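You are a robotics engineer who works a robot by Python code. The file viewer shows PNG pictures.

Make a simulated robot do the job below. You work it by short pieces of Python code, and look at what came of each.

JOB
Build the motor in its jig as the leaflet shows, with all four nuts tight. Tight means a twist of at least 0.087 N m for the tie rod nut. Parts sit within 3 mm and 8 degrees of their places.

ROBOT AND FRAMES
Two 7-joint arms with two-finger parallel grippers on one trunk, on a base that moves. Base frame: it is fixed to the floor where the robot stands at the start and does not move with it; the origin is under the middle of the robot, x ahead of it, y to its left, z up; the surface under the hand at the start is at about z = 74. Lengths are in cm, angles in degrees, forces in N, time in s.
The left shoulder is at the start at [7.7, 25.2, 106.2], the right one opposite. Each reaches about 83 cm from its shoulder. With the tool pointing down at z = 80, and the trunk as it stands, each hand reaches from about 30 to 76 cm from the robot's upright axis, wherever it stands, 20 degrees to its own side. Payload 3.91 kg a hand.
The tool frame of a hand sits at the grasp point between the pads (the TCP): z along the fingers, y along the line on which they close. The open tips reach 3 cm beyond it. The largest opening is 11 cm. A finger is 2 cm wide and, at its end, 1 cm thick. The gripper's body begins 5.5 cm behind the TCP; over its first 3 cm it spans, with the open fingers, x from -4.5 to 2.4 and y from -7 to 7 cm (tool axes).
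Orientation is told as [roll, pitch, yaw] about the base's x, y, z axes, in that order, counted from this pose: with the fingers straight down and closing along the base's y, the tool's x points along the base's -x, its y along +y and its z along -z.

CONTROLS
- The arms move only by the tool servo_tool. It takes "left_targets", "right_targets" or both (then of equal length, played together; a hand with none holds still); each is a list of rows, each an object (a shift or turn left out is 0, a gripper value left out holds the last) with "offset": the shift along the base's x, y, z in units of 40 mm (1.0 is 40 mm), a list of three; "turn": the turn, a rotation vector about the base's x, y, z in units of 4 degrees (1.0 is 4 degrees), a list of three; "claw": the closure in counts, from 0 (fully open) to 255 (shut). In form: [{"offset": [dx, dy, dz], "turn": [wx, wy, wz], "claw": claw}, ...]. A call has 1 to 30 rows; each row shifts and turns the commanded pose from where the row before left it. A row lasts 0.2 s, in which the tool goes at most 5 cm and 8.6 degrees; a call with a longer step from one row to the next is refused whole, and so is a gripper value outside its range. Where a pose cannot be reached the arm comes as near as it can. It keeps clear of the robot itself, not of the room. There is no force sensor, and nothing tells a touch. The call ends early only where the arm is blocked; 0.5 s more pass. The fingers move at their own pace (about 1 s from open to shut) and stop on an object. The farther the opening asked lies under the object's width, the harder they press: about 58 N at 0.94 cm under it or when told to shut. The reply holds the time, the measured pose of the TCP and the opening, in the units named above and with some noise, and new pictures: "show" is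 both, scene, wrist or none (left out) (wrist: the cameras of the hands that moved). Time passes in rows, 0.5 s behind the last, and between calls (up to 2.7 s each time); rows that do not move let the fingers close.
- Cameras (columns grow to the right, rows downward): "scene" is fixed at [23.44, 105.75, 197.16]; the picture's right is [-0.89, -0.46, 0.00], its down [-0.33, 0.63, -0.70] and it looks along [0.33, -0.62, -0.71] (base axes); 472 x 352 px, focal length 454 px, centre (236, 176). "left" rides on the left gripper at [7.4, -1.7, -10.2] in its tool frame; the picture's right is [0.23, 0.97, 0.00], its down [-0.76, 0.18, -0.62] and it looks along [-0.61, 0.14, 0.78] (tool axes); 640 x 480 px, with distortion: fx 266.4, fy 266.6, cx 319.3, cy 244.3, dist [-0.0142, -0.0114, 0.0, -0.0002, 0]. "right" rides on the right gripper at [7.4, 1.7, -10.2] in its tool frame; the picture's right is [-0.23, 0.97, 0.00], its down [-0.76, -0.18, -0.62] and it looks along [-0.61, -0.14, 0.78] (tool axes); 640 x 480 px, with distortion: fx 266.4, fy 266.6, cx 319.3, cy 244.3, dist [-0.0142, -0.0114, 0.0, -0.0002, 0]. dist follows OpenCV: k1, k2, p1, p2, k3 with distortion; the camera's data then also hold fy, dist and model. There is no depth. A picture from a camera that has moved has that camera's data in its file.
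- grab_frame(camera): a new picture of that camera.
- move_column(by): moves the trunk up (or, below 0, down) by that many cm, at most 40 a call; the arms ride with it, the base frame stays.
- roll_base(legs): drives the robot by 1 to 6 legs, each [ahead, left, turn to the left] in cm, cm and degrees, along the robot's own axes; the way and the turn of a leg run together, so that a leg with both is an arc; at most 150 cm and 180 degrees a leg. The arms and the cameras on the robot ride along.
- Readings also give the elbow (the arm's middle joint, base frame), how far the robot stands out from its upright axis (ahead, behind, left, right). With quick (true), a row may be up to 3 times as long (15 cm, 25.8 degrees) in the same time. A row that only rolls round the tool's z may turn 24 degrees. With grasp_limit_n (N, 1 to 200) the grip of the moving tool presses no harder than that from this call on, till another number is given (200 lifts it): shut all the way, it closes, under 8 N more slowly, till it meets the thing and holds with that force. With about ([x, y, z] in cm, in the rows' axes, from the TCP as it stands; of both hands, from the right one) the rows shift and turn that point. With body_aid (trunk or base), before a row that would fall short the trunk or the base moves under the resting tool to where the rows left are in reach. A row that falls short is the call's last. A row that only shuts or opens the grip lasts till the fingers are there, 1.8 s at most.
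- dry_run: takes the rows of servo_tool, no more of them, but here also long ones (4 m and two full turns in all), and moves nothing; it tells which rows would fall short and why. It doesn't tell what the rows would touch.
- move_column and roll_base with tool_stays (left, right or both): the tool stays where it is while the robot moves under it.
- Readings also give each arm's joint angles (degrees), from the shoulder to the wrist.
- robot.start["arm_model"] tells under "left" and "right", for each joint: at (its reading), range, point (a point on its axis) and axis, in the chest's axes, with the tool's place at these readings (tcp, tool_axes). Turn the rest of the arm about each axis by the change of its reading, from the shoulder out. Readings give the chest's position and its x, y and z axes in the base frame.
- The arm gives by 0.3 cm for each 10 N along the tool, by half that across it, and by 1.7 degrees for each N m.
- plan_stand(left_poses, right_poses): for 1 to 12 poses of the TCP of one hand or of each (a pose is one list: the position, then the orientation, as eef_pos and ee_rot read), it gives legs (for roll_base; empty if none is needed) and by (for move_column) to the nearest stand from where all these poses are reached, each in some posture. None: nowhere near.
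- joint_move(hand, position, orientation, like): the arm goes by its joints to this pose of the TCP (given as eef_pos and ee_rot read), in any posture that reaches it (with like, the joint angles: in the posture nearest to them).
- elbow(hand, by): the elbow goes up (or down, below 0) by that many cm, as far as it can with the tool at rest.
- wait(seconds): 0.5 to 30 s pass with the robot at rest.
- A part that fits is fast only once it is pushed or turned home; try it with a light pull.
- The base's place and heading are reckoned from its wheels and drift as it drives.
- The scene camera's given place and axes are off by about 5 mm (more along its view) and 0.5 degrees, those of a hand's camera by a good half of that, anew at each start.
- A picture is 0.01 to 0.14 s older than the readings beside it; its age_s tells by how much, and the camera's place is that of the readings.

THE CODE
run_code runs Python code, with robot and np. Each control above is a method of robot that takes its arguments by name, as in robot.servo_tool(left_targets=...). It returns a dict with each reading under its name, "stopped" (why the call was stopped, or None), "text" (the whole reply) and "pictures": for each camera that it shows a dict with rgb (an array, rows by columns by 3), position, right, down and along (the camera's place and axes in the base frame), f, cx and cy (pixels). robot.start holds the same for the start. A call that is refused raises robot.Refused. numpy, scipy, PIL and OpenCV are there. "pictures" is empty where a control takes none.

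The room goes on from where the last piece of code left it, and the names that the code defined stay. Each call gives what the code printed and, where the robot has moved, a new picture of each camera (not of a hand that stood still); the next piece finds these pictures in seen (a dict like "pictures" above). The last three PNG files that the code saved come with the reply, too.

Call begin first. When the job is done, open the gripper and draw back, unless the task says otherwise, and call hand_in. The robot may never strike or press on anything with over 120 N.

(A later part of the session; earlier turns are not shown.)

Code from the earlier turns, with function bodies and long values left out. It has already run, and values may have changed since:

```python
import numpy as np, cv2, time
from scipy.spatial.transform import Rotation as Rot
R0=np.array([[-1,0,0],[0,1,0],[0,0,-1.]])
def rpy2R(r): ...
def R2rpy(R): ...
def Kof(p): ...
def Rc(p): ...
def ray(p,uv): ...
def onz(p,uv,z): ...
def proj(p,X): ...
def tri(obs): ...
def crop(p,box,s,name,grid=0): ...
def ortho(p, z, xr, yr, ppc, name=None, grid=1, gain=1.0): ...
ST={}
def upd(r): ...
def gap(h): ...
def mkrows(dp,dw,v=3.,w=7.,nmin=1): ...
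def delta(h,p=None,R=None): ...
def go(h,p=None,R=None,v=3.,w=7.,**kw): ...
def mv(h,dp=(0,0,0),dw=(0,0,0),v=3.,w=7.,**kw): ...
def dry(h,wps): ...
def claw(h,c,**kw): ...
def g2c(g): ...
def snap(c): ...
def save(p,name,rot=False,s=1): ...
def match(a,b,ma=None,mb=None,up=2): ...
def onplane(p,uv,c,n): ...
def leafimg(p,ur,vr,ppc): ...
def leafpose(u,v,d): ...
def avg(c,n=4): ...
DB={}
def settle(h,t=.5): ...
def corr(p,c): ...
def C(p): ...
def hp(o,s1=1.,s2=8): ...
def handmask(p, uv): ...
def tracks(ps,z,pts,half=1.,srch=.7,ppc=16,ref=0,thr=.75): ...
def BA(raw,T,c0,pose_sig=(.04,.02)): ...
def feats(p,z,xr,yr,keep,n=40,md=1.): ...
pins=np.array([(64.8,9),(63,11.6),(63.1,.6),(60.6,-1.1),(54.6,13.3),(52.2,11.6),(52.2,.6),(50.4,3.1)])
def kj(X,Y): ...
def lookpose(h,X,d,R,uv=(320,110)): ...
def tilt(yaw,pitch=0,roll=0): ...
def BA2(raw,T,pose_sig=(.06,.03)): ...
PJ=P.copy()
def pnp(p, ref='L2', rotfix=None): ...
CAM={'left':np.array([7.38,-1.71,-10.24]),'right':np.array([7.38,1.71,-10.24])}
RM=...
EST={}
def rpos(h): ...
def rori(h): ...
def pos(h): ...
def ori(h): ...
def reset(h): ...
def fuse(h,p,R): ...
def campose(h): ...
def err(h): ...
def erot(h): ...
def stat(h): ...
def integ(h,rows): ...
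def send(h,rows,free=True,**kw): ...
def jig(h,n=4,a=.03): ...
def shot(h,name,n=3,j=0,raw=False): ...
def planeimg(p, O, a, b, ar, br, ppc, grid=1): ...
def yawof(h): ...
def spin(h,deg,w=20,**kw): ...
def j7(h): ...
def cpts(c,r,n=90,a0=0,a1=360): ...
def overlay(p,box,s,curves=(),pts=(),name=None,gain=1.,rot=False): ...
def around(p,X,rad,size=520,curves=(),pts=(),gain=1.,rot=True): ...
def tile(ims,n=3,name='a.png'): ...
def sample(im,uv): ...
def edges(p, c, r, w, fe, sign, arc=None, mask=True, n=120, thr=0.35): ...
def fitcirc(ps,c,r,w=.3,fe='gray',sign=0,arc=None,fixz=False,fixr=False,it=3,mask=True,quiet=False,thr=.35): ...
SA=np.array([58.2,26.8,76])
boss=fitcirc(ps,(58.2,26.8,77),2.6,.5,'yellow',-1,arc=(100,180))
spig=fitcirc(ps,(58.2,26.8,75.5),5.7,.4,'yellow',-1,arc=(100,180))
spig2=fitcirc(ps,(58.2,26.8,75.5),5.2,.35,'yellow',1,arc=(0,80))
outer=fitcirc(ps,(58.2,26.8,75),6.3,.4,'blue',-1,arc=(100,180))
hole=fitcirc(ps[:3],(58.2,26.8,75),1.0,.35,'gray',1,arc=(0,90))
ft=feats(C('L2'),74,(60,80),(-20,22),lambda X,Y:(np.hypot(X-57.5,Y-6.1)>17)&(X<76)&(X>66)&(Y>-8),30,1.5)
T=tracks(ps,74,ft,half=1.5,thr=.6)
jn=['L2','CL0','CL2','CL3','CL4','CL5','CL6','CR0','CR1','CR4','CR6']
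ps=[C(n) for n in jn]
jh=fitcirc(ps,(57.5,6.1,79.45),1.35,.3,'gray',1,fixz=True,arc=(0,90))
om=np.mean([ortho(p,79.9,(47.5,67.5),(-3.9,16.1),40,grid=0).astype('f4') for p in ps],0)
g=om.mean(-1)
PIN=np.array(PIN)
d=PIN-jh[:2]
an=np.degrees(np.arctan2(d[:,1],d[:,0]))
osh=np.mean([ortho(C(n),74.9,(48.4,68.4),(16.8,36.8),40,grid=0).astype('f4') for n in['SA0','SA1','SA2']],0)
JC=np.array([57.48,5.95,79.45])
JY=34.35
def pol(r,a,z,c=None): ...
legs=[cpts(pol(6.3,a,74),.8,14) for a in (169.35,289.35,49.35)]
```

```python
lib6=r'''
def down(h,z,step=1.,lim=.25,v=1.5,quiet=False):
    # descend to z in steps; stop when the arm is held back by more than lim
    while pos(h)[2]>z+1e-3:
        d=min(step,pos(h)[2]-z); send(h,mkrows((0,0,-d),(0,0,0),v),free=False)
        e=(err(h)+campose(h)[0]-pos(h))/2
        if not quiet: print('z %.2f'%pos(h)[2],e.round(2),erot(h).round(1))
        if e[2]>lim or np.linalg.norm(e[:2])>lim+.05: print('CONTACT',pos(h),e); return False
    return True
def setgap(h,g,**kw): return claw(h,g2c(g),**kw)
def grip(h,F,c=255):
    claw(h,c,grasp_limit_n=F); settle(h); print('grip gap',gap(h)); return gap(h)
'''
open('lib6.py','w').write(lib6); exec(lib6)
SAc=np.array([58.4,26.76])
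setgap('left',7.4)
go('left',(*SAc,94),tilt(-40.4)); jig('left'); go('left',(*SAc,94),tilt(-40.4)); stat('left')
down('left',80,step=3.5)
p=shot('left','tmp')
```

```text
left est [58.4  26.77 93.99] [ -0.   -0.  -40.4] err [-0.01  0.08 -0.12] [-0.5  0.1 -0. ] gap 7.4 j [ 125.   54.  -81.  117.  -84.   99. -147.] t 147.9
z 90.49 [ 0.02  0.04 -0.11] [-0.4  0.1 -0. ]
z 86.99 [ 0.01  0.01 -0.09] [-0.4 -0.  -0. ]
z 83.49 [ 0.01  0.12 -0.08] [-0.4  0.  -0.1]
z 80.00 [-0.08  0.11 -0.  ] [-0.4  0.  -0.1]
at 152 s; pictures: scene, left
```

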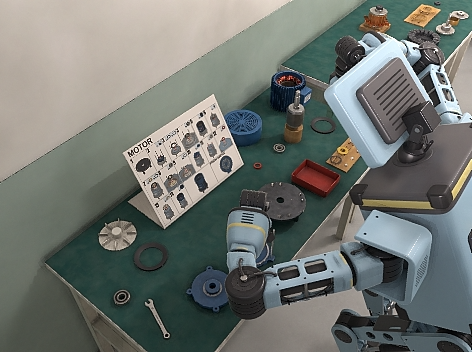

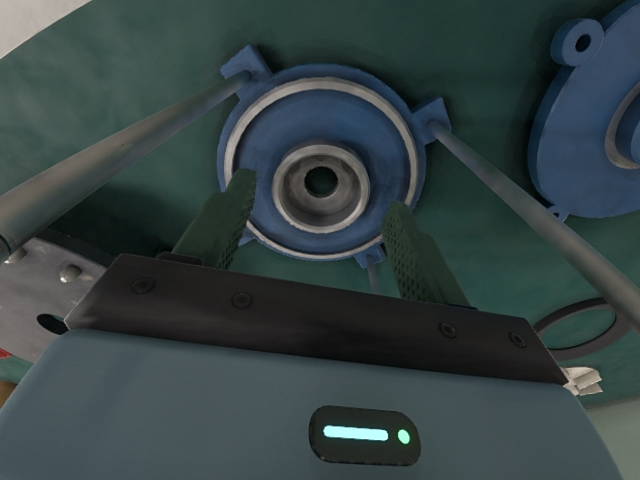

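```python
def shift(a,b,box=(200,20,460,160)):
    g=lambda p:cv2.cvtColor(p['rgb'],cv2.COLOR_RGB2GRAY).astype('f4')[box[1]:box[3],box[0]:box[2]]
    M=np.eye(2,3,dtype='f4'); _,M=cv2.findTransformECC(g(a),g(b),M,cv2.MOTION_TRANSLATION); return M[:,2]
p0=snap('left')
for w in [(0,0,.02),(0,0,-.02),(0,0,.1),(0,0,-.1),(0,0,.5),(0,0,-.5),(.3,0,0),(-.3,0,0),(0,0,1),(0,0,-1)]:
    send('left',[dict(turn=[x/4 for x in w])],free=False); p=snap('left')
    print(w,erot('left'),Rot.from_matrix(campose('left')[1]@ori('left').T).as_rotvec(degrees=True),shift(p0,p))
```

```text
(0, 0, 0.02) [-0.45  0.02 -0.12] [-0.39 -0.05 -0.04] [ 0.24 -0.03]
(0, 0, -0.02) [-0.37 -0.04  0.1 ] [-0.4  -0.   -0.05] [ 1.23 -1.97]
(0, 0, 0.1) [-0.37 -0.04 -0.  ] [-0.4  -0.   -0.14] [ 1.14 -1.98]
(0, 0, -0.1) [-0.37 -0.04  0.1 ] [-0.4  -0.   -0.05] [ 1.26 -2.07]
(0, 0, 0.5) [-0.31  0.03  0.1 ] [-0.41  0.02 -0.  ] [ 2.7  -0.57]
(0, 0, -0.5) [-0.37 -0.04 -0.  ] [-0.44 -0.13 -0.09] [ 2.89 -0.38]
(0.3, 0, 0) [-0.27  0.27 -0.1 ] [-0.26  0.29 -0.03] [ 2.76 -0.02]
(-0.3, 0, 0) [ 0.03  0.27 -0.1 ] [ 0.05  0.29 -0.01] [2.52 0.06]
(0, 0, 1) [-0.37 -0.05 -0.1 ] [-0.39 -0.07  0.03] [ 3.04 -0.57]
(0, 0, -1) [-0.04  0.2   0.  ] [ 0.04  0.19 -0.08] [1.86 1.47]
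at 156 s; pictures: scene
```

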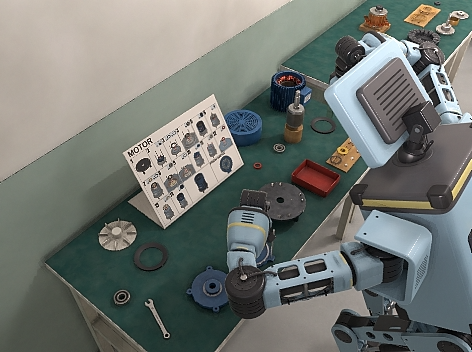

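```python
def rawshot(h,n=2):
    p=avg(h,n); p['hand']=h; return p
p0=rawshot('left'); X0=np.array([*SAc,76.1]); c0=pos('left')
def seenat(p):
    # where the boss appears, from the reading's orientation and the commanded position
    q=dict(p); R=Rc(p)@RM['left'].T; q['position']=pos('left')+R@CAM['left']
    sh=shift(p0,p,(280,140,370,225)); return onz(C(q),proj(C(p0),X0)+sh,76.1)-X0
out=[]
for d in [(0,0,0),(0,0,0),(.01,0,0),(-.01,0,0),(.01,0,0),(-.01,0,0),(0,0,.03),(0,0,-.03),(.1,0,0),(.1,0,0),(-.1,0,0),(-.1,0,0),(0,.1,0),(0,.1,0),(0,-.1,0),(0,-.1,0),(0,0,1),(0,0,-1),(0,0,1),(0,0,-1)]:
    send('left',mkrows(d,(0,0,0)),free=False); p=rawshot('left')
    o=np.r_[-seenat(p)[:2],err('left'),campose('left')[0]-pos('left'),erot('left')]; out.append(o)
    print(d,'true',o[:2],'tcp',o[2:5],'cam',o[5:8],'rot',o[8:],ST['left_joint angles'])
out=np.array(out); print(out.std(0)); print(np.corrcoef(out[:,[0,2,5]].T)[0],np.corrcoef(out[:,[1,3,6]].T)[0])
```

```text
(0, 0, 0) true [-0.1   0.07] tcp [-0.06  0.03 -0.03] cam [-0.01  0.03 -0.18] rot [-0.04  0.2   0.  ] [110.4, 54.4, -88.8, 116.6, -99.7, 85.6, -148.0]
(0, 0, 0) true [-0.09  0.06] tcp [-0.06  0.02 -0.03] cam [ 0.01  0.02 -0.18] rot [-0.04  0.2   0.  ] [110.4, 54.4, -88.8, 116.6, -99.7, 85.6, -147.9]
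(0.01, 0, 0) true [-0.05  0.02] tcp [-0.12 -0.07  0.01] cam [-0.15  0.04  0.14] rot [-0.04  0.2   0.  ] [110.5, 54.4, -88.7, 116.6, -99.6, 85.7, -147.9]
(-0.01, 0, 0) true [-0.04  0.03] tcp [-0.11 -0.06  0.01] cam [-0.15  0.05  0.14] rot [-0.04  0.2   0.  ] [110.5, 54.4, -88.7, 116.6, -99.6, 85.7, -147.9]
(0.01, 0, 0) true [0.03 0.  ] tcp [ 0.11 -0.04 -0.09] cam [ 0.21 -0.1  -0.04] rot [0.04 0.13 0.  ] [110.4, 54.2, -88.8, 116.3, -99.7, 85.6, -148.1]
(-0.01, 0, 0) true [0.06 0.  ] tcp [ 0.13 -0.04 -0.08] cam [ 0.23 -0.1  -0.03] rot [-0.04  0.2   0.  ] [110.4, 54.3, -88.7, 116.2, -99.7, 85.6, -148.1]
(0, 0, 0.03) true [ 0.02 -0.02] tcp [-0.04  0.02  0.04] cam [ 0.02 -0.04  0.02] rot [0.04 0.13 0.  ] [110.5, 54.3, -88.7, 116.4, -99.7, 85.7, -148.0]
(0, 0, -0.03) true [ 0.03 -0.02] tcp [-0.04  0.03  0.05] cam [ 0.03 -0.03  0.04] rot [-0.04  0.2   0.  ] [110.5, 54.3, -88.7, 116.4, -99.7, 85.7, -148.0]
(0.1, 0, 0) true [0.01 0.02] tcp [ 0.07 -0.08 -0.05] cam [ 0.15 -0.01 -0.05] rot [-0.04  0.2   0.  ] [110.5, 54.3, -88.7, 116.2, -99.6, 85.7, -148.2]
(0.1, 0, 0) true [ 0.05 -0.  ] tcp [ 0.11 -0.12 -0.14] cam [ 0.07 -0.04  0.09] rot [-0.04  0.2   0.  ] [110.5, 54.1, -88.7, 115.9, -99.6, 85.7, -148.3]
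(-0.1, 0, 0) true [ 0.09 -0.05] tcp [ 0.03 -0.1   0.01] cam [ 0.13 -0.07 -0.01] rot [0.04 0.13 0.  ] [110.5, 54.1, -88.7, 116.1, -99.6, 85.7, -148.2]
(-0.1, 0, 0) true [ 0.05 -0.02] tcp [ 0.06 -0.04 -0.08] cam [-0.06 -0.12  0.07] rot [ 0.11  0.21 -0.1 ] [110.4, 54.3, -88.7, 116.4, -99.7, 85.7, -148.0]
(0, 0.1, 0) true [-0.08  0.04] tcp [-0.02  0.05 -0.1 ] cam [-0.01  0.02 -0.  ] rot [-0.04  0.2   0.1 ] [110.3, 54.5, -88.7, 116.6, -99.7, 85.6, -148.1]
(0, 0.1, 0) true [-0.02  0.07] tcp [-0.02  0.01 -0.11] cam [ 0.07  0.02 -0.01] rot [-0.04  0.2   0.1 ] [110.4, 54.7, -88.7, 116.5, -99.7, 85.6, -148.3]
(0, -0.1, 0) true [-0.05  0.04] tcp [-0.02  0.04 -0.07] cam [-0.06  0.   -0.01] rot [-0.04  0.2   0.1 ] [110.3, 54.5, -88.6, 116.6, -99.7, 85.7, -148.1]
(0, -0.1, 0) true [-0.09 -0.  ] tcp [-0.02 -0.06 -0.05] cam [-0.08 -0.02  0.05] rot [-0.04  0.2   0.1 ] [110.3, 54.3, -88.6, 116.6, -99.8, 85.7, -147.9]
(0, 0, 1) true [-0.14  0.04] tcp [-0.06  0.   -0.05] cam [-0.04  0.    0.01] rot [0.04 0.13 0.1 ] [111.2, 54.5, -87.9, 117.0, -98.7, 86.8, -147.7]
(0, 0, -1) true [-0.12  0.01] tcp [-0.05 -0.04 -0.12] cam [-0.07 -0.08  0.01] rot [0.03 0.27 0.1 ] [110.0, 54.3, -88.4, 116.5, -99.9, 85.8, -147.9]
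(0, 0, 1) true [-0.13  0.02] tcp [-0.12 -0.06 -0.05] cam [-0.14  0.03 -0.02] rot [-0.04  0.2   0.1 ] [112.5, 54.5, -89.2, 117.1, -98.2, 86.2, -147.6]
(0, 0, -1) true [-0.1   0.05] tcp [-0.05 -0.05 -0.18] cam [-0.06 -0.03 -0.05] rot [0.03 0.27 0.1 ] [111.3, 54.3, -89.7, 116.5, -99.4, 85.2, -147.9]
[0.07 0.03 0.07 0.05 0.06 0.11 0.05 0.08 0.04 0.04 0.06]
[1.   0.71 0.66] [1.   0.42 0.68]
at 165 s; pictures: scene
```

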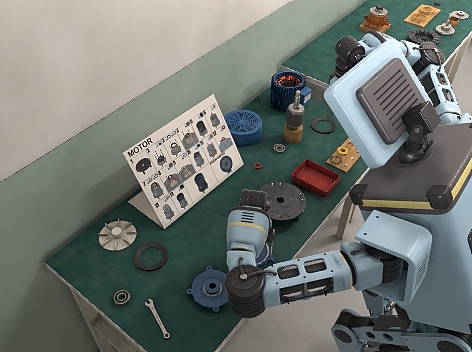

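```python
lib7=r'''
def now(h):
    pc,Rcm=campose(h); R=Rot.from_matrix([Rcm,rori(h)]).mean().as_matrix()
    return .25*pos(h)+.42*rpos(h)+.33*pc,R
def shot(h,name,n=3,free=True):
    p=avg(h,n); P,R=now(h)
    if not free: P=.55*rpos(h)+.45*campose(h)[0]
    p['position']=P+R@CAM[h]; p['right'],p['down'],p['along']=(R@RM[h]).T
    p['tcp']=P; p['R']=R; p['hand']=h; p['gap']=gap(h); DB[name]=p; return C(p)
def intool(p):
    # the picture's camera in the tool frame turned to 'fingers down, yaw 0' with the TCP at the origin
    q=dict(p); M=R0@p['R'].T
    q['position']=M@(p['position']-p['tcp'])
    for k in('right','down','along'): q[k]=M@p[k]
    return q
def level(h,R,tol=.2,n=3):
    for i in range(n):
        dw=Rot.from_matrix(R@now(h)[1].T).as_rotvec(degrees=True)
        if np.linalg.norm(dw)<tol: break
        send(h,mkrows((0,0,0),dw*.8),free=False); EST[h][1]=now(h)[1]
'''
open('lib7.py','w').write(lib7); exec(lib7)
p=shot('left','tmp')
nomask=lambda uv:uv[:,1]<255
b=fitcirc([p],(*SAc,76.1),2.8,.3,'gray',-1,fixz=True,mask=nomask)
go('left',(*SAc,78.15),tilt(-40.4),v=1); stat('left')
grip('left',58); stat('left')
p=shot('left','gA0')
mv('left',(0,0,2),v=1); settle('left'); stat('left')
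p1=shot('left','gA1')
tile([crop(q,(190,20,470,280),2.5,None)[::-1,::-1] for q in(p,p1)])
```

```text
circle [58.33 26.78 76.1   2.89] n [120] mad 0.009
left est [58.37 26.75 78.14] [ -0.1   0.1 -40.4] err [-0.07 -0.03 -0.03] [-0.   0.2  0.1] gap 7.4 j [ 109.   54.  -90.  116. -101.   84. -148.] t 165.8
grip gap 5.77
left est [58.37 26.75 78.14] [ -0.1   0.1 -40.4] err [-0.04 -0.03 -0.04] [0.1 0.1 0.1] gap 5.77 j [ 109.   54.  -90.  116. -101.   84. -148.] t 167.2
left est [58.37 26.76 80.09] [ -0.1   0.1 -40.3] err [ 0.03  0.03 -0.12] [-0.   0.1  0. ] gap 5.77 j [ 111.   54.  -89.  117.  -99.   86. -148.] t 168.6
at 169 s; pictures: scene, left, a.png
```

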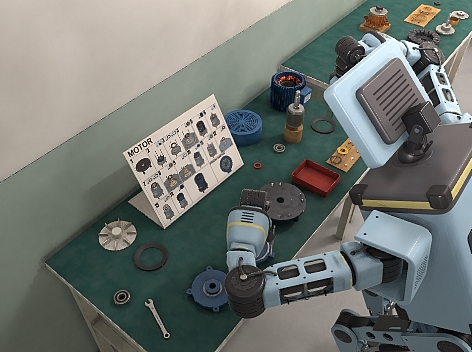

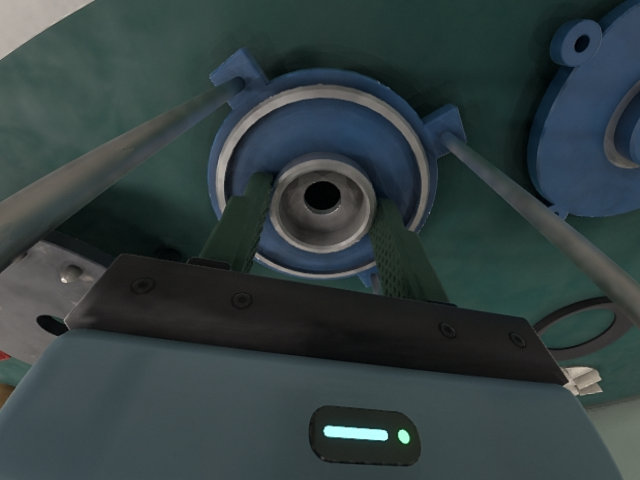

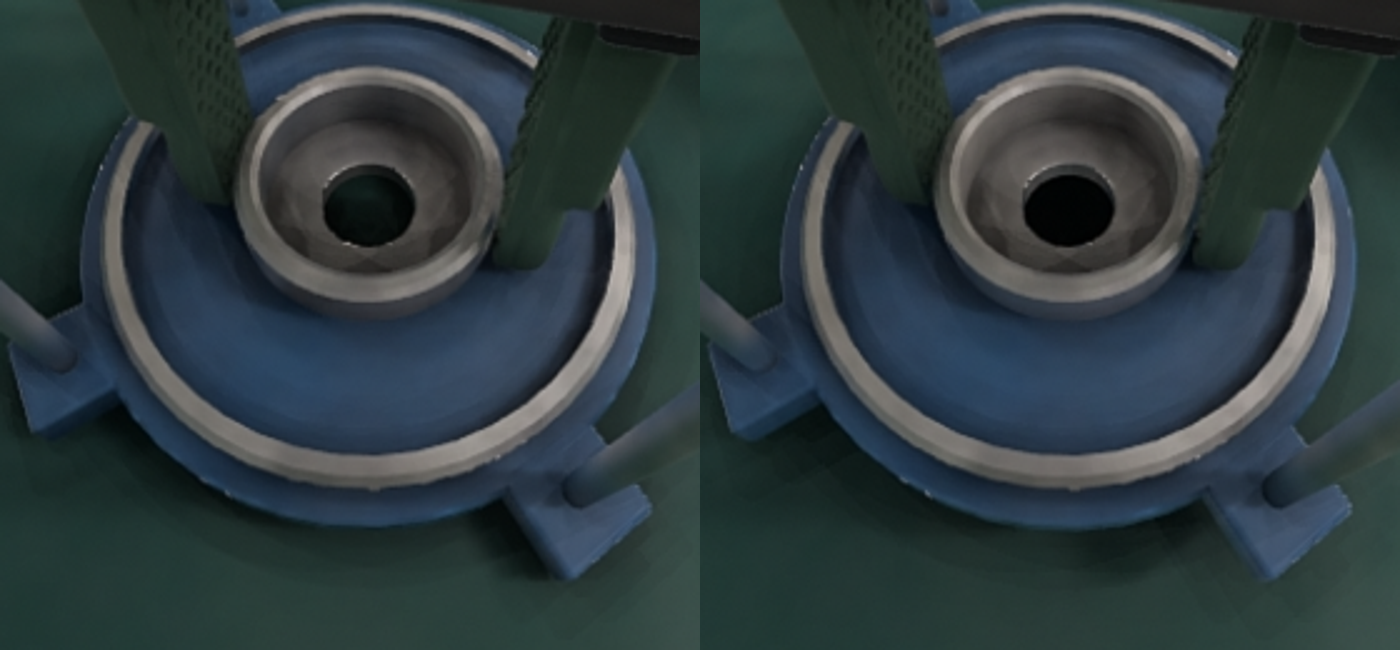

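```python
q=intool(p1)
b=fitcirc([q],(0,0,-2.05),2.89,.25,'gray',-1,fixr=True,mask=nomask)
sp=fitcirc([q],(0,0,-2.8),5.85,.25,'gray',-1,fixz=True,mask=nomask)
def earpts(c,a0,z,r1=8.0,w=1.02):
    P=[]
    for k in range(4):
        a=np.radians(a0+90*k);u=np.array([np.cos(a),np.sin(a),0]);v=np.array([-u[1],u[0],0]);o=np.array([c[0],c[1],z])
        for t in np.linspace(6.3,r1,6): P+=[o+t*u+w*v,o+t*u-w*v]
        for t in np.linspace(-w,w,7): P.append(o+r1*u+t*v)
    return np.array(P)
im1=overlay(q,(190,20,480,290),3,[earpts(b,45,-3.3),cpts(b[:3],b[3],60)],gain=1.6,rot=True)
mv('left',(0,0,7)); go('left',(JC[0],JC[1],87),tilt(JY-45),v=2,w=3); settle('left'); stat('left')
p=shot('left','pA0')
im2=overlay(p,(190,0,480,270),3,[earpts(JC,JY,79.45),cpts(JC,8.8,90),cpts(JC,1.38,30)],pts=[(*x,80) for x in PIN],gain=1.6,rot=True)
tile([im1,im2])
```

```text
circle [ 0.02 -0.01 -2.01  2.89] n [120] mad 0.013
circle [-0.01 -0.01 -2.8   5.82] n [68] mad 0.008
left est [57.56  5.87 86.94] [ -0.1  -0.3 -10.9] err [ 0.06 -0.05 -0.05] [-0. -0. -0.] gap 5.77 j [ 119.   20.  -86.  100.  -93.   93. -101.] t 172.7
at 173 s; pictures: scene, left, a.png
```

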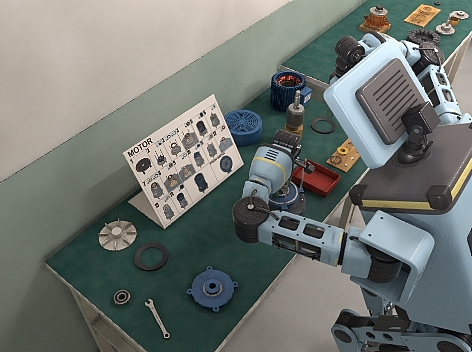

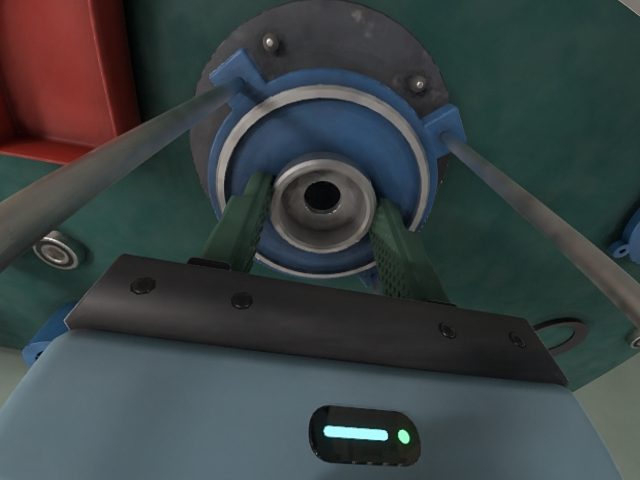

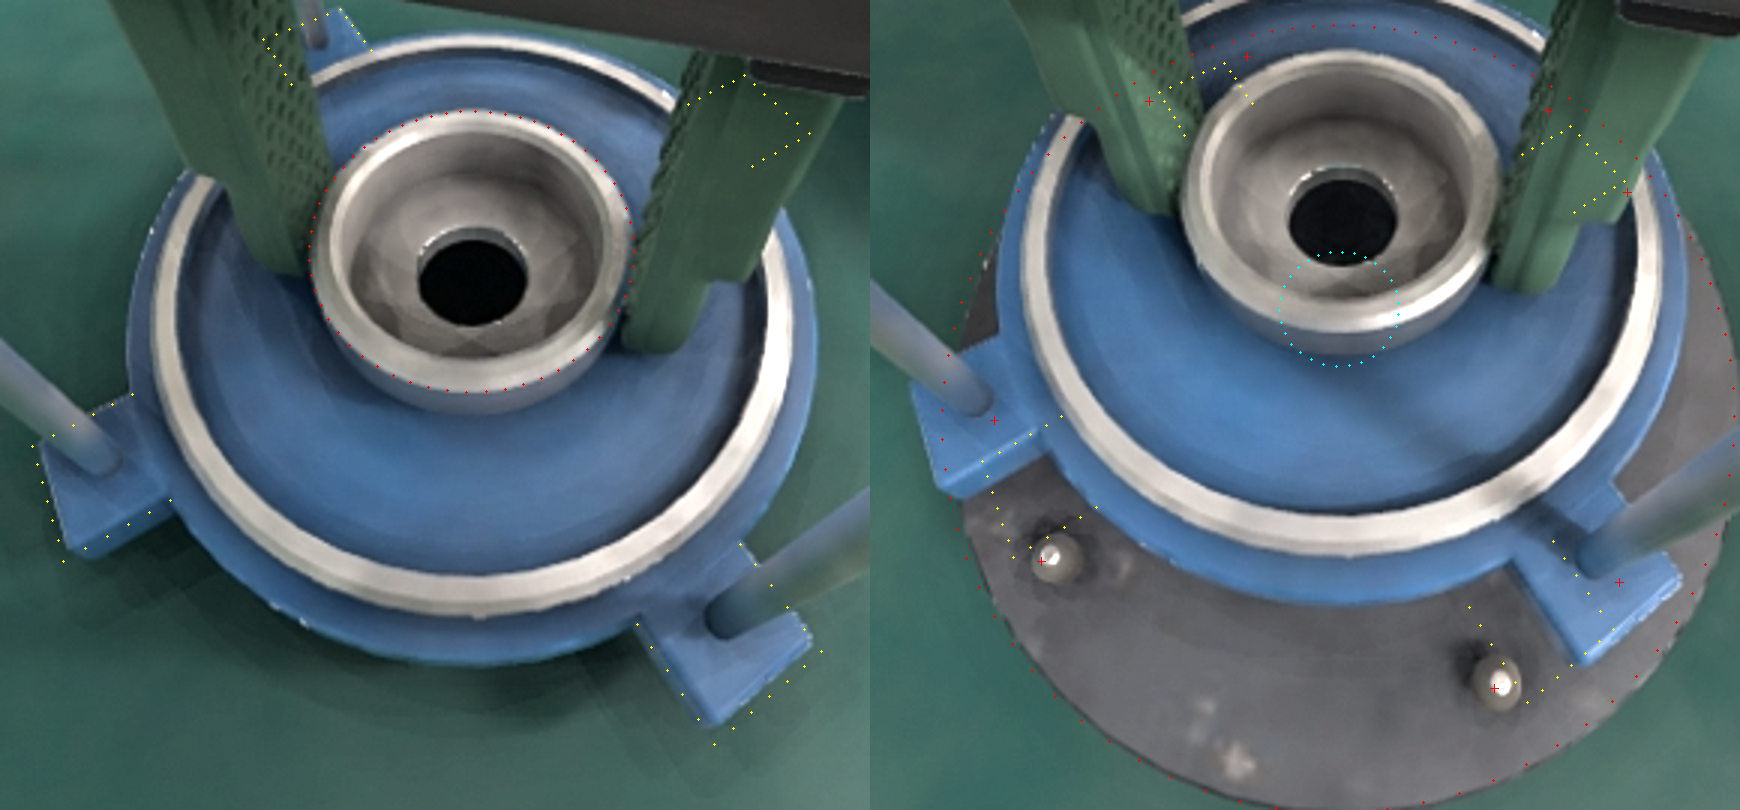

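```python
def jigoff(p,ref='L2',pts=None,thr=.7,srch=.6):
    # offset of the jig's marks in picture p from the stored ones
    D=[];r0=C(ref);ppc=20;half=.7
    for X in (PJ if pts is None else pts):
        r=half+srch
        A=hp(ortho(r0,79.45,(X[0]-r,X[0]+r),(X[1]-r,X[1]+r),ppc,grid=0),1.5);B=hp(ortho(p,79.45,(X[0]-r,X[0]+r),(X[1]-r,X[1]+r),ppc,grid=0),1.5)
        m=int(round(srch*ppc));cc=cv2.matchTemplate(B,A[m:-m,m:-m],cv2.TM_CCOEFF_NORMED);a,b=np.unravel_index(cc.argmax(),cc.shape)
        if cc[a,b]>thr and 0<a<len(cc)-1 and 0<b<cc.shape[1]-1: D.append((X[0],X[1],-(a-m)/ppc,-(b-m)/ppc,cc[a,b]))
    return np.array(D)
def jm(uv): return (uv[:,1]<45)|((uv[:,0]<205)&(uv[:,1]>125)&(uv[:,1]<190))|((uv[:,0]>435)&(uv[:,1]<100))|((uv[:,0]>440)&(uv[:,1]>165)&(uv[:,1]<195))
fitcirc([p],JC,8.8,.4,'ngreen',-1,fixz=True,fixr=True,mask=jm)
fitcirc([p],JC,8.8,.4,'ngreen',-1,fixz=True,mask=jm)
print(p['tcp'],R2rpy(p['R']),ST['robot x, y, heading'],ST['chest position'])
o1=ortho(p,79.45,(47,56),(-3,15),45,gain=1.8);o2=ortho(C('L2'),79.45,(47,56),(-3,15),45,gain=1.8);o3=ortho(C('CR0'),79.45,(47,56),(-3,15),45,gain=1.5)
tile([o1,o2,o3],1)
```

```text
circle [57.44  5.77 79.45  8.8 ] n [36] mad 0.015
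circle [57.43  5.77 79.45  8.79] n [36] mad 0.011
[57.62  5.88 86.94] [ -0.12  -0.35 -10.86] [8.95, 10.7, -10.2] [15.0, 9.25, 106.98]
at 173 s; pictures: a.png
```

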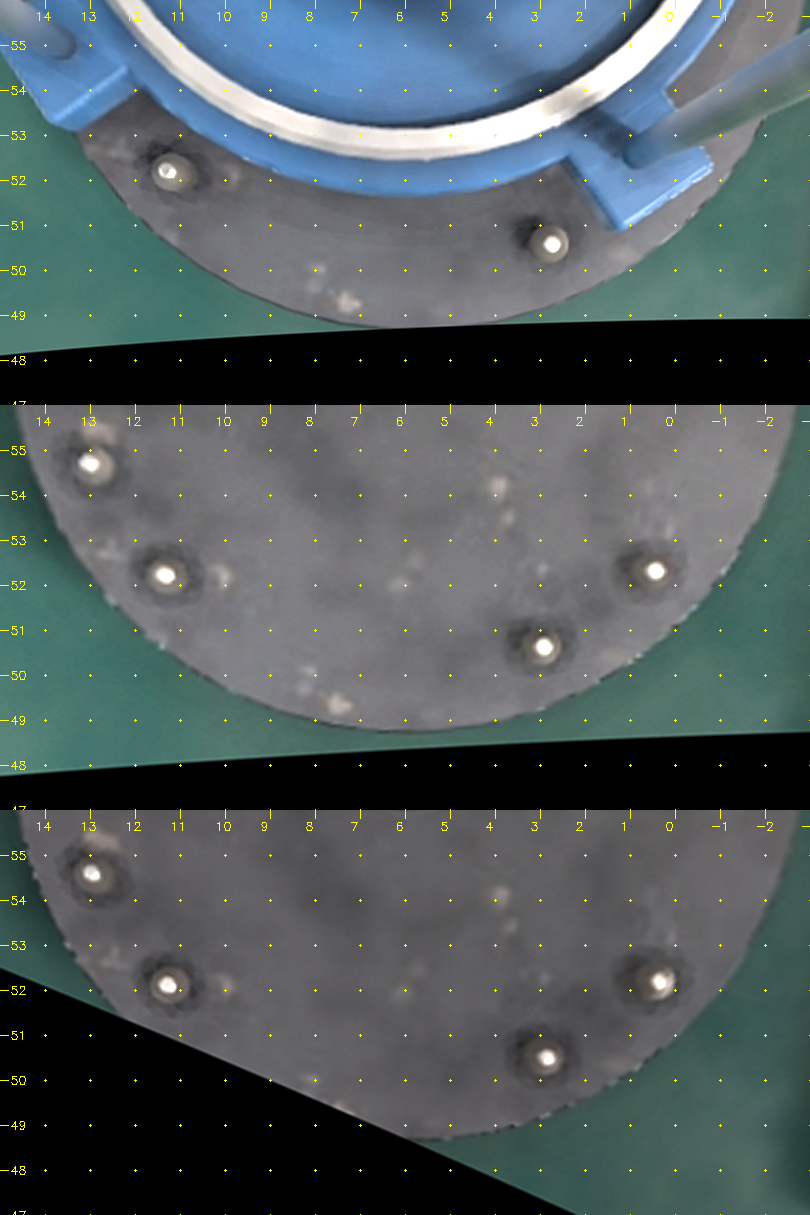

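```python
def jm(uv): return (uv[:,1]<60)&(uv[:,0]>255)|((uv[:,0]<205)&(uv[:,1]>125)&(uv[:,1]<190))|((uv[:,0]>435)&(uv[:,1]<95))|((uv[:,0]>440)&(uv[:,1]>165)&(uv[:,1]<195))
mv('left',(-.18,-.11,-1.5),(.1,.3,.2),v=1)
for i in range(3):
    p=shot('left','pA1')
    x=fitcirc([p],JC,8.8,.4,'ngreen',-1,fixz=True,fixr=True,mask=jm)
    cen=p['tcp']+p['R']@np.array([-.02,-.01,4.15]); d=x[:2]-cen[:2]; print(p['tcp'],R2rpy(p['R']),d)
    if np.abs(d).max()<.05: break
    send('left',mkrows((*d,0),(0,0,0)),free=False)
overlay(p,(170,0,500,200),4,[earpts(cen,JY,79.45),earpts(cen,R2rpy(p['R'])[2]+45,cen[2]+.8,7.85,1.)],pts=[(*(a+x[:2]-JC[:2]),80) for a in PIN],gain=1.6,rot=True,name='a.png');
```

```text
circle [57.41  5.88 79.45  8.8 ] n [39] mad 0.012
[57.23  5.83 85.41] [  0.26   0.13 -10.23] [0.17 0.05]
circle [57.4   5.89 79.45  8.8 ] n [30] mad 0.011
[57.46  5.92 85.46] [  0.21   0.09 -10.25] [-0.08 -0.03]
circle [57.45  5.82 79.45  8.8 ] n [34] mad 0.011
[57.46  5.81 85.48] [  0.23   0.14 -10.28] [-0.02  0.01]
at 175 s; pictures: scene, left, a.png
```

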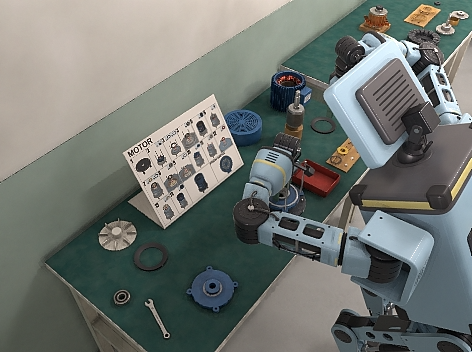

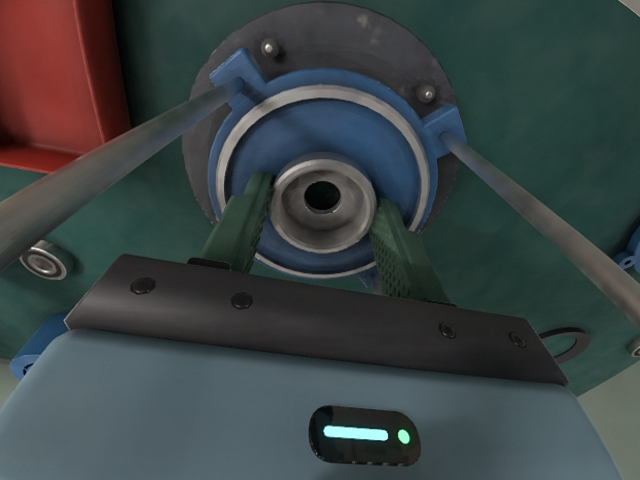

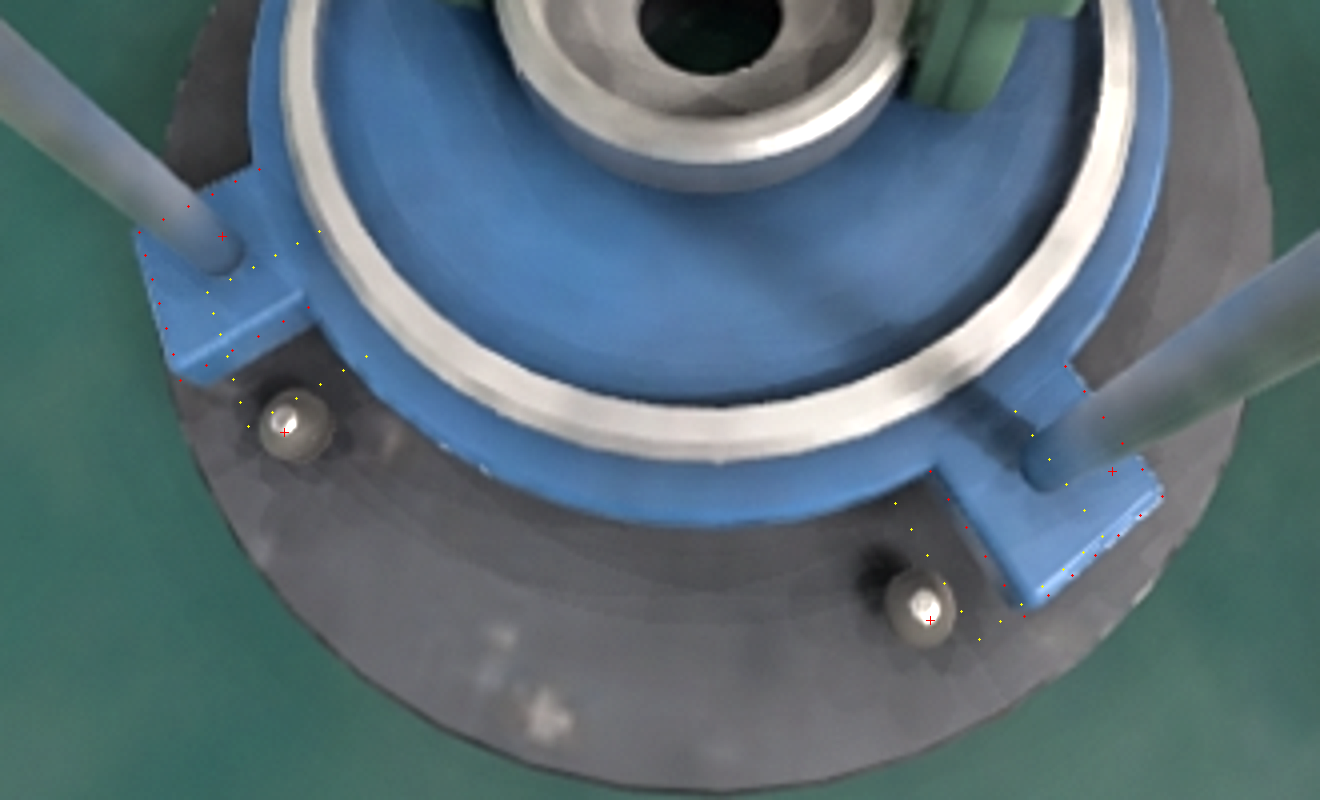

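```python
EST['left'][0]=now('left')[0]
send('left',mkrows((0,0,0),(-.1,0,-.3)),free=False)
down('left',83.55,step=.5,lim=.2)
p=shot('left','pA2')
x=fitcirc([p],JC,8.8,.4,'ngreen',-1,fixz=True,mask=jm)
overlay(p,(160,0,500,290),3.2,[],gain=1.6,rot=True,name='a.png');
```

```text
z 84.98 [-0.04  0.07  0.01] [ 0. -0.  0.]
z 84.48 [-0.1  -0.    0.18] [ 0.  -0.1  0. ]
z 83.98 [-0.13  0.03  0.06] [ 0.1  0.1 -0.1]
z 83.55 [-0.04  0.04  0.11] [-0.1  0.  -0.2]
circle [57.45  5.87 79.45  8.8 ] n [25] mad 0.011
at 178 s; pictures: scene, left, a.png
```

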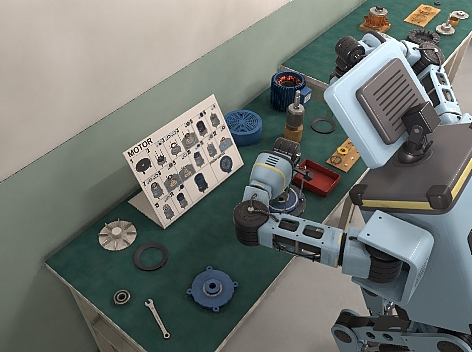

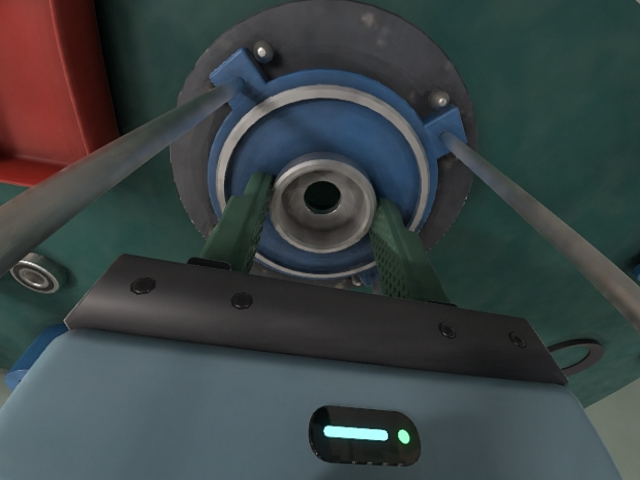

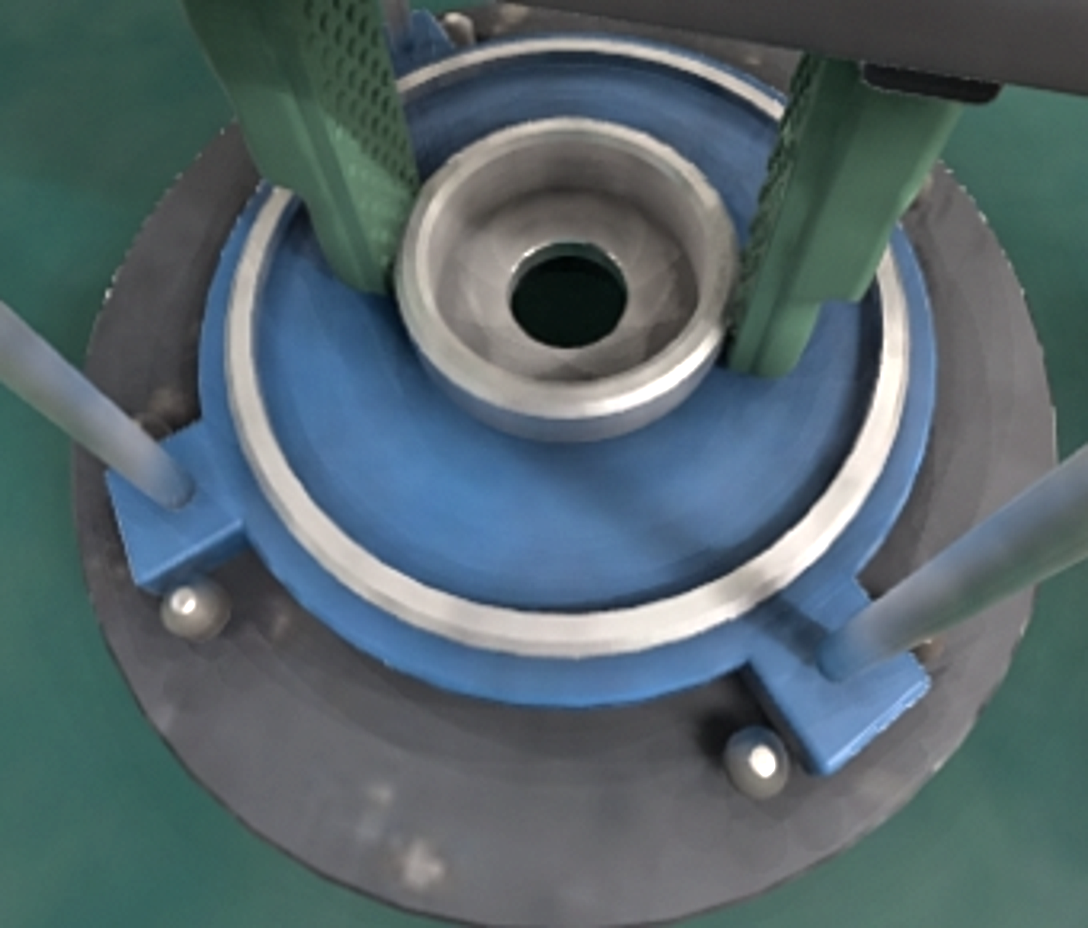

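```python
down('left',83.3,step=.25,lim=.3); a=shot('left','t0',free=False)
send('left',mkrows((0,0,.15),(0,0,0)),free=False)
setgap('left',7.4); settle('left'); b=shot('left','t1',free=False)
for q in(a,b): fitcirc([q],(57.45,5.87,81.6),2.89,.25,'gray',-1,fixr=True,mask=nomask); print(q['tcp'])
mv('left',(0,0,4),v=1.5); p=shot('left','A3')
x=fitcirc([p],(57.45,5.87,81.6),2.89,.25,'gray',-1,fixr=True,mask=nomask)
mv('left',(0,0,14)); p2=shot('left','A4'); stat('left')
x=fitcirc([p2],(57.45,5.87,81.6),2.89,.25,'gray',-1,fixr=True,mask=nomask)
tile([around(q,JC,11,700,gain=1.4) for q in(p,p2)])
```

```text
z 83.30 [-0.04  0.05  0.35] [-0.1 -0.1 -0.2]
CONTACT [57.46  5.81 83.3 ] [-0.04  0.05  0.35]
circle [57.44  5.84 81.61  2.89] n [112] mad 0.011
[57.42  5.85 83.64]
circle [57.47  5.91 81.62  2.89] n [120] mad 0.011
[57.46  5.72 83.58]
circle [57.43  5.86 81.52  2.89] n [120] mad 0.013
left est [ 57.31   5.8  101.31] [ -0.1  -0.1 -10.8] err [-0.09  0.01 -0.11] [-0. -0. -0.] gap 7.46 j [ 134.   18.  -81.   94.  -78.  102. -102.] t 181.9
circle [57.55  5.88 81.37  2.89] n [120] mad 0.029
at 182 s; pictures: scene, left, a.png
```

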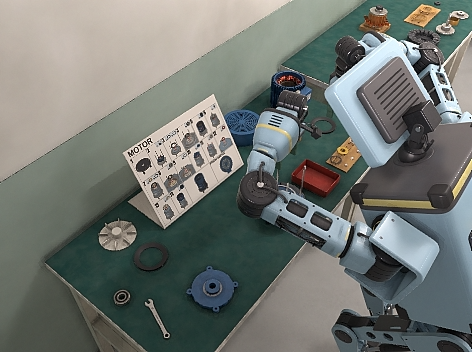

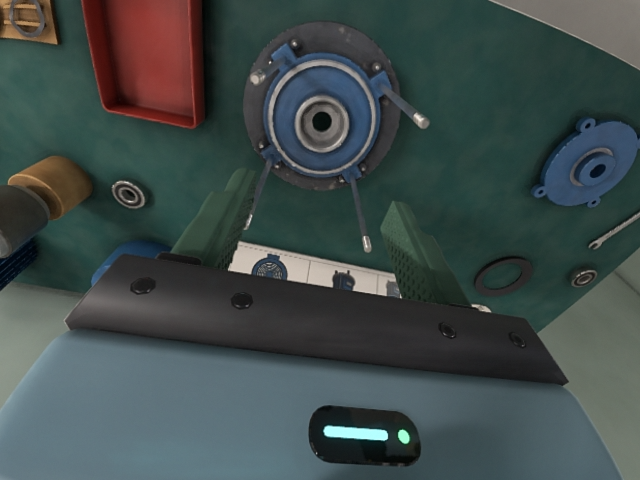

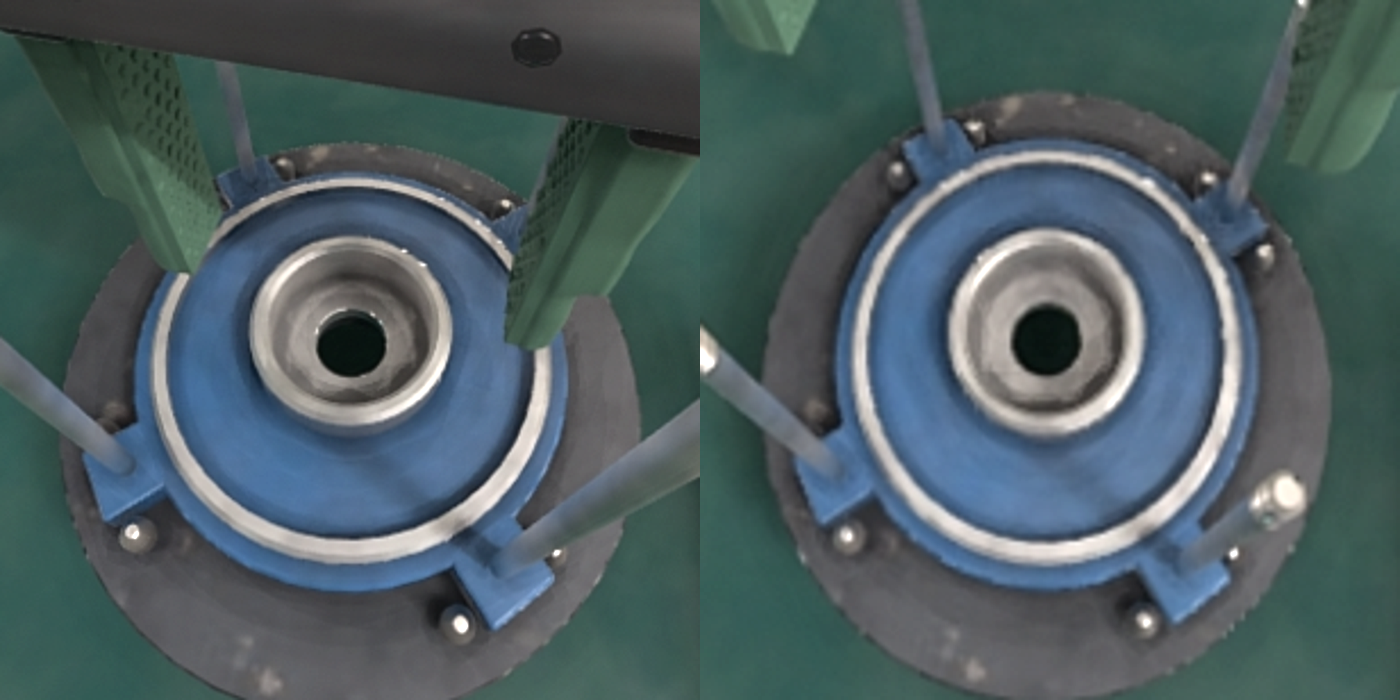

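```python
MC=np.array([57.46,5.87])
setgap('left',11)
go('left',(62,28,106),tilt(-10)); go('left',(76,48,98),tilt(-10,-12)); stat('left'); shot('left','L5')
go('right',(57,-46,98),tilt(-20)); stat('right'); p=shot('right','R5')
save(p['rgb'][:300],'a.png',rot=True,s=2)
```

```text
left est [76.01 48.01 97.97] [ -0.2 -12.   -9.8] err [ 0.    0.   -0.03] [-0.  0.  0.] gap 10.97 j [ 132.   62.  -88.   76.  -91.   90. -166.] t 187.2
right est [ 57.04 -46.01  98.02] [  0.1   0.1 -19.8] err [ 0.04 -0.    0.01] [0. 0. 0.] gap 11.0 j [ 137.   58.  -94.   72.  -85.  101. -156.] t 189.5
at 189 s; pictures: scene, right, left, a.png
```

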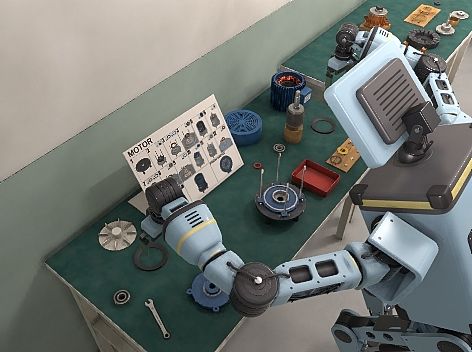

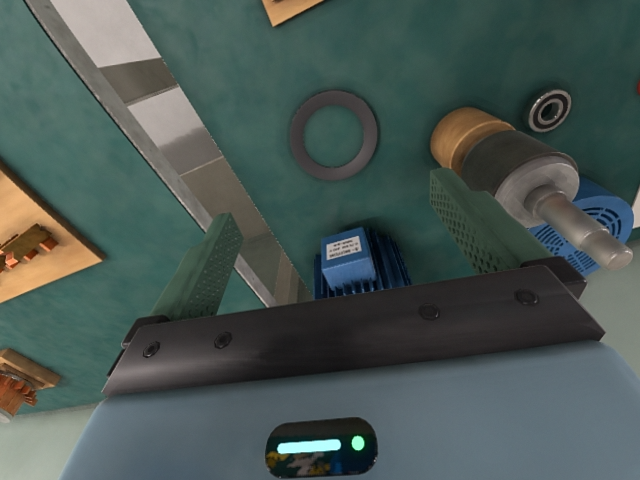

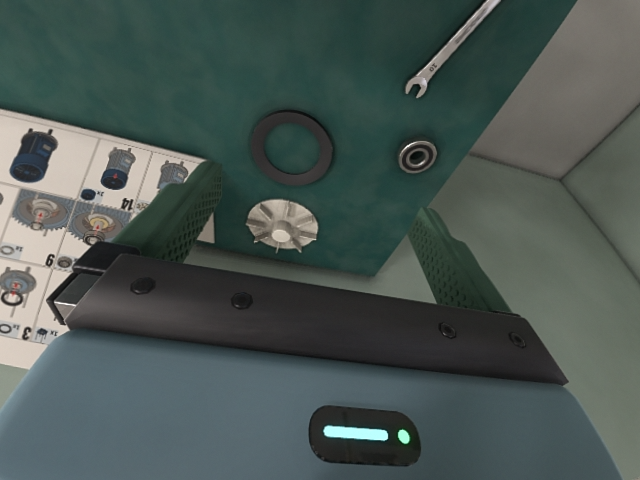

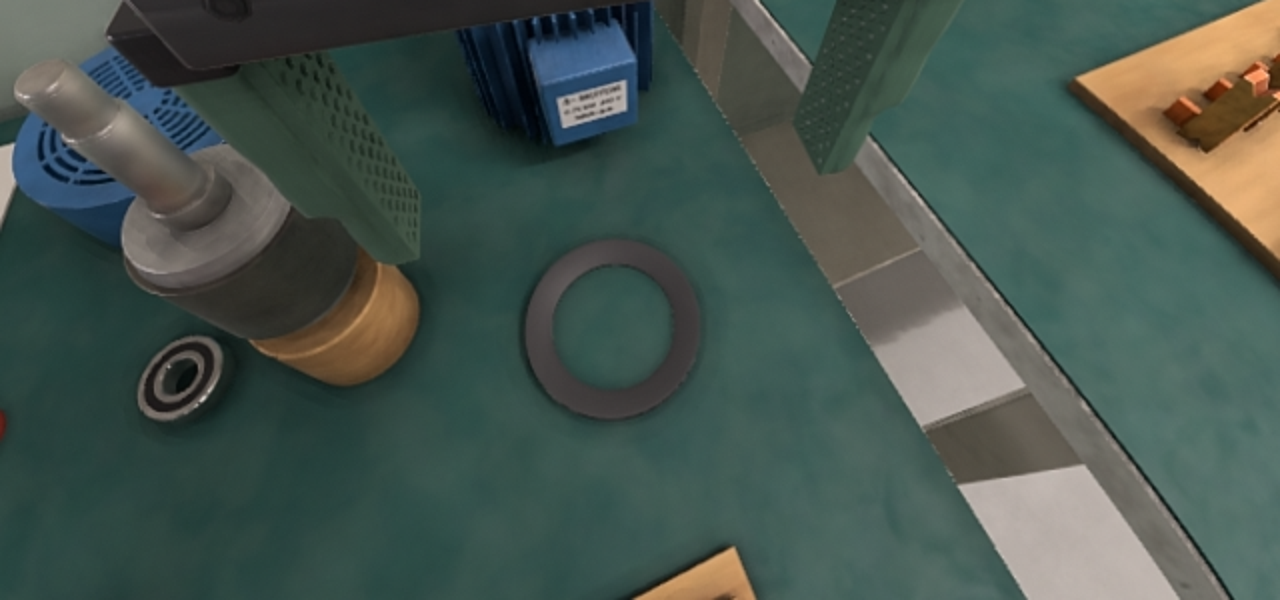

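```python
print('rotor tip',tri([(C('R5'),(621,258)),(C('CL6'),(603,380))]))
print(onz(C('R5'),(334,135),74.5),onz(C('L5'),(291,148),74.5),onz(C('L5'),(418,156),75.3),onz(C('R5'),(550,109),75.3))
r2=onz(C('R5'),(334,135),74.5); r1=onz(C('L5'),(291,148),74.5)
ps=[C(n) for n in('R5','R1','R2')]
R2o=fitcirc(ps,r2,5.2,.6,'ngreen',-1,arc=(90,180));R2i=fitcirc(ps,r2,3.6,.6,'ngreen',1,arc=(0,90))
R2o=fitcirc(ps,R2o[:3],R2o[3],.3,'ngreen',-1)
ps=[C(n) for n in('L5','L4','SA2')]
R1o=fitcirc(ps,r1,5.2,.6,'ngreen',-1,arc=(90,180));R1i=fitcirc(ps,r1,3.6,.6,'ngreen',1,arc=(0,90))
R1o=fitcirc(ps,R1o[:3],R1o[3],.3,'ngreen',-1)
b1=onz(C('L5'),(418,156),75.3); b2=onz(C('R5'),(550,109),75.3)
B1=fitcirc([C('L5'),C('L4')],b1,2.3,.5,'gray',-1,arc=(60,180),fixz=True,mask=nomask)
B2=fitcirc([C(n) for n in('R5','R3','CL6','L2')],b2,2.3,.5,'gray',-1,arc=(60,180),mask=nomask)
tile([around(C('R5'),r2,7,420,[cpts(R2o[:3],R2o[3],30),cpts(R2i[:3],R2i[3],30)],gain=1.5),around(C('R2'),r2,7,420,gain=1.5),around(C('L5'),r1,7,420,[cpts(R1o[:3],R1o[3],30),cpts(R1i[:3],R1i[3],30)],gain=2),around(C('L5'),b1,4,420,[cpts(B1[:3],B1[3],20)],gain=1.5),around(C('R5'),b2,4,420,[cpts(B2[:3],B2[3],20)],gain=1.5),around(C('L5'),onz(C('L5'),(282,227),75),8,420,gain=1.1)])
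```

```text
rotor tip (array([ 68.49, -32.56,  97.13]), [array([0.6, 1.5]), array([-1. , -0.5])])
[ 59.54 -45.86  74.5 ] [85.7  43.45 74.5 ] [84.95 59.96 75.3 ] [ 70.15 -23.11  75.3 ]
circle [ 59.87 -46.18  74.72   5.4 ] n [60, 60, 5] mad 0.031
circle [ 59.84 -46.16  74.28   3.78] n [60, 60, 60] mad 0.043
circle [ 59.92 -46.2   74.52   5.45] n [120, 120, 57] mad 0.038
circle [86.21 43.53 74.88  5.33] n [60, 47, 48] mad 0.043
circle [86.14 43.53 74.34  3.76] n [60, 60, 31] mad 0.041
circle [86.18 43.52 74.74  5.44] n [120, 107, 75] mad 0.05
circle [85.18 59.92 75.3   2.36] n [80, 75] mad 0.052
circle [ 70.36 -23.28  75.42   2.34] n [80, 80, 72, 80] mad 0.03
at 189 s; pictures: a.png
```

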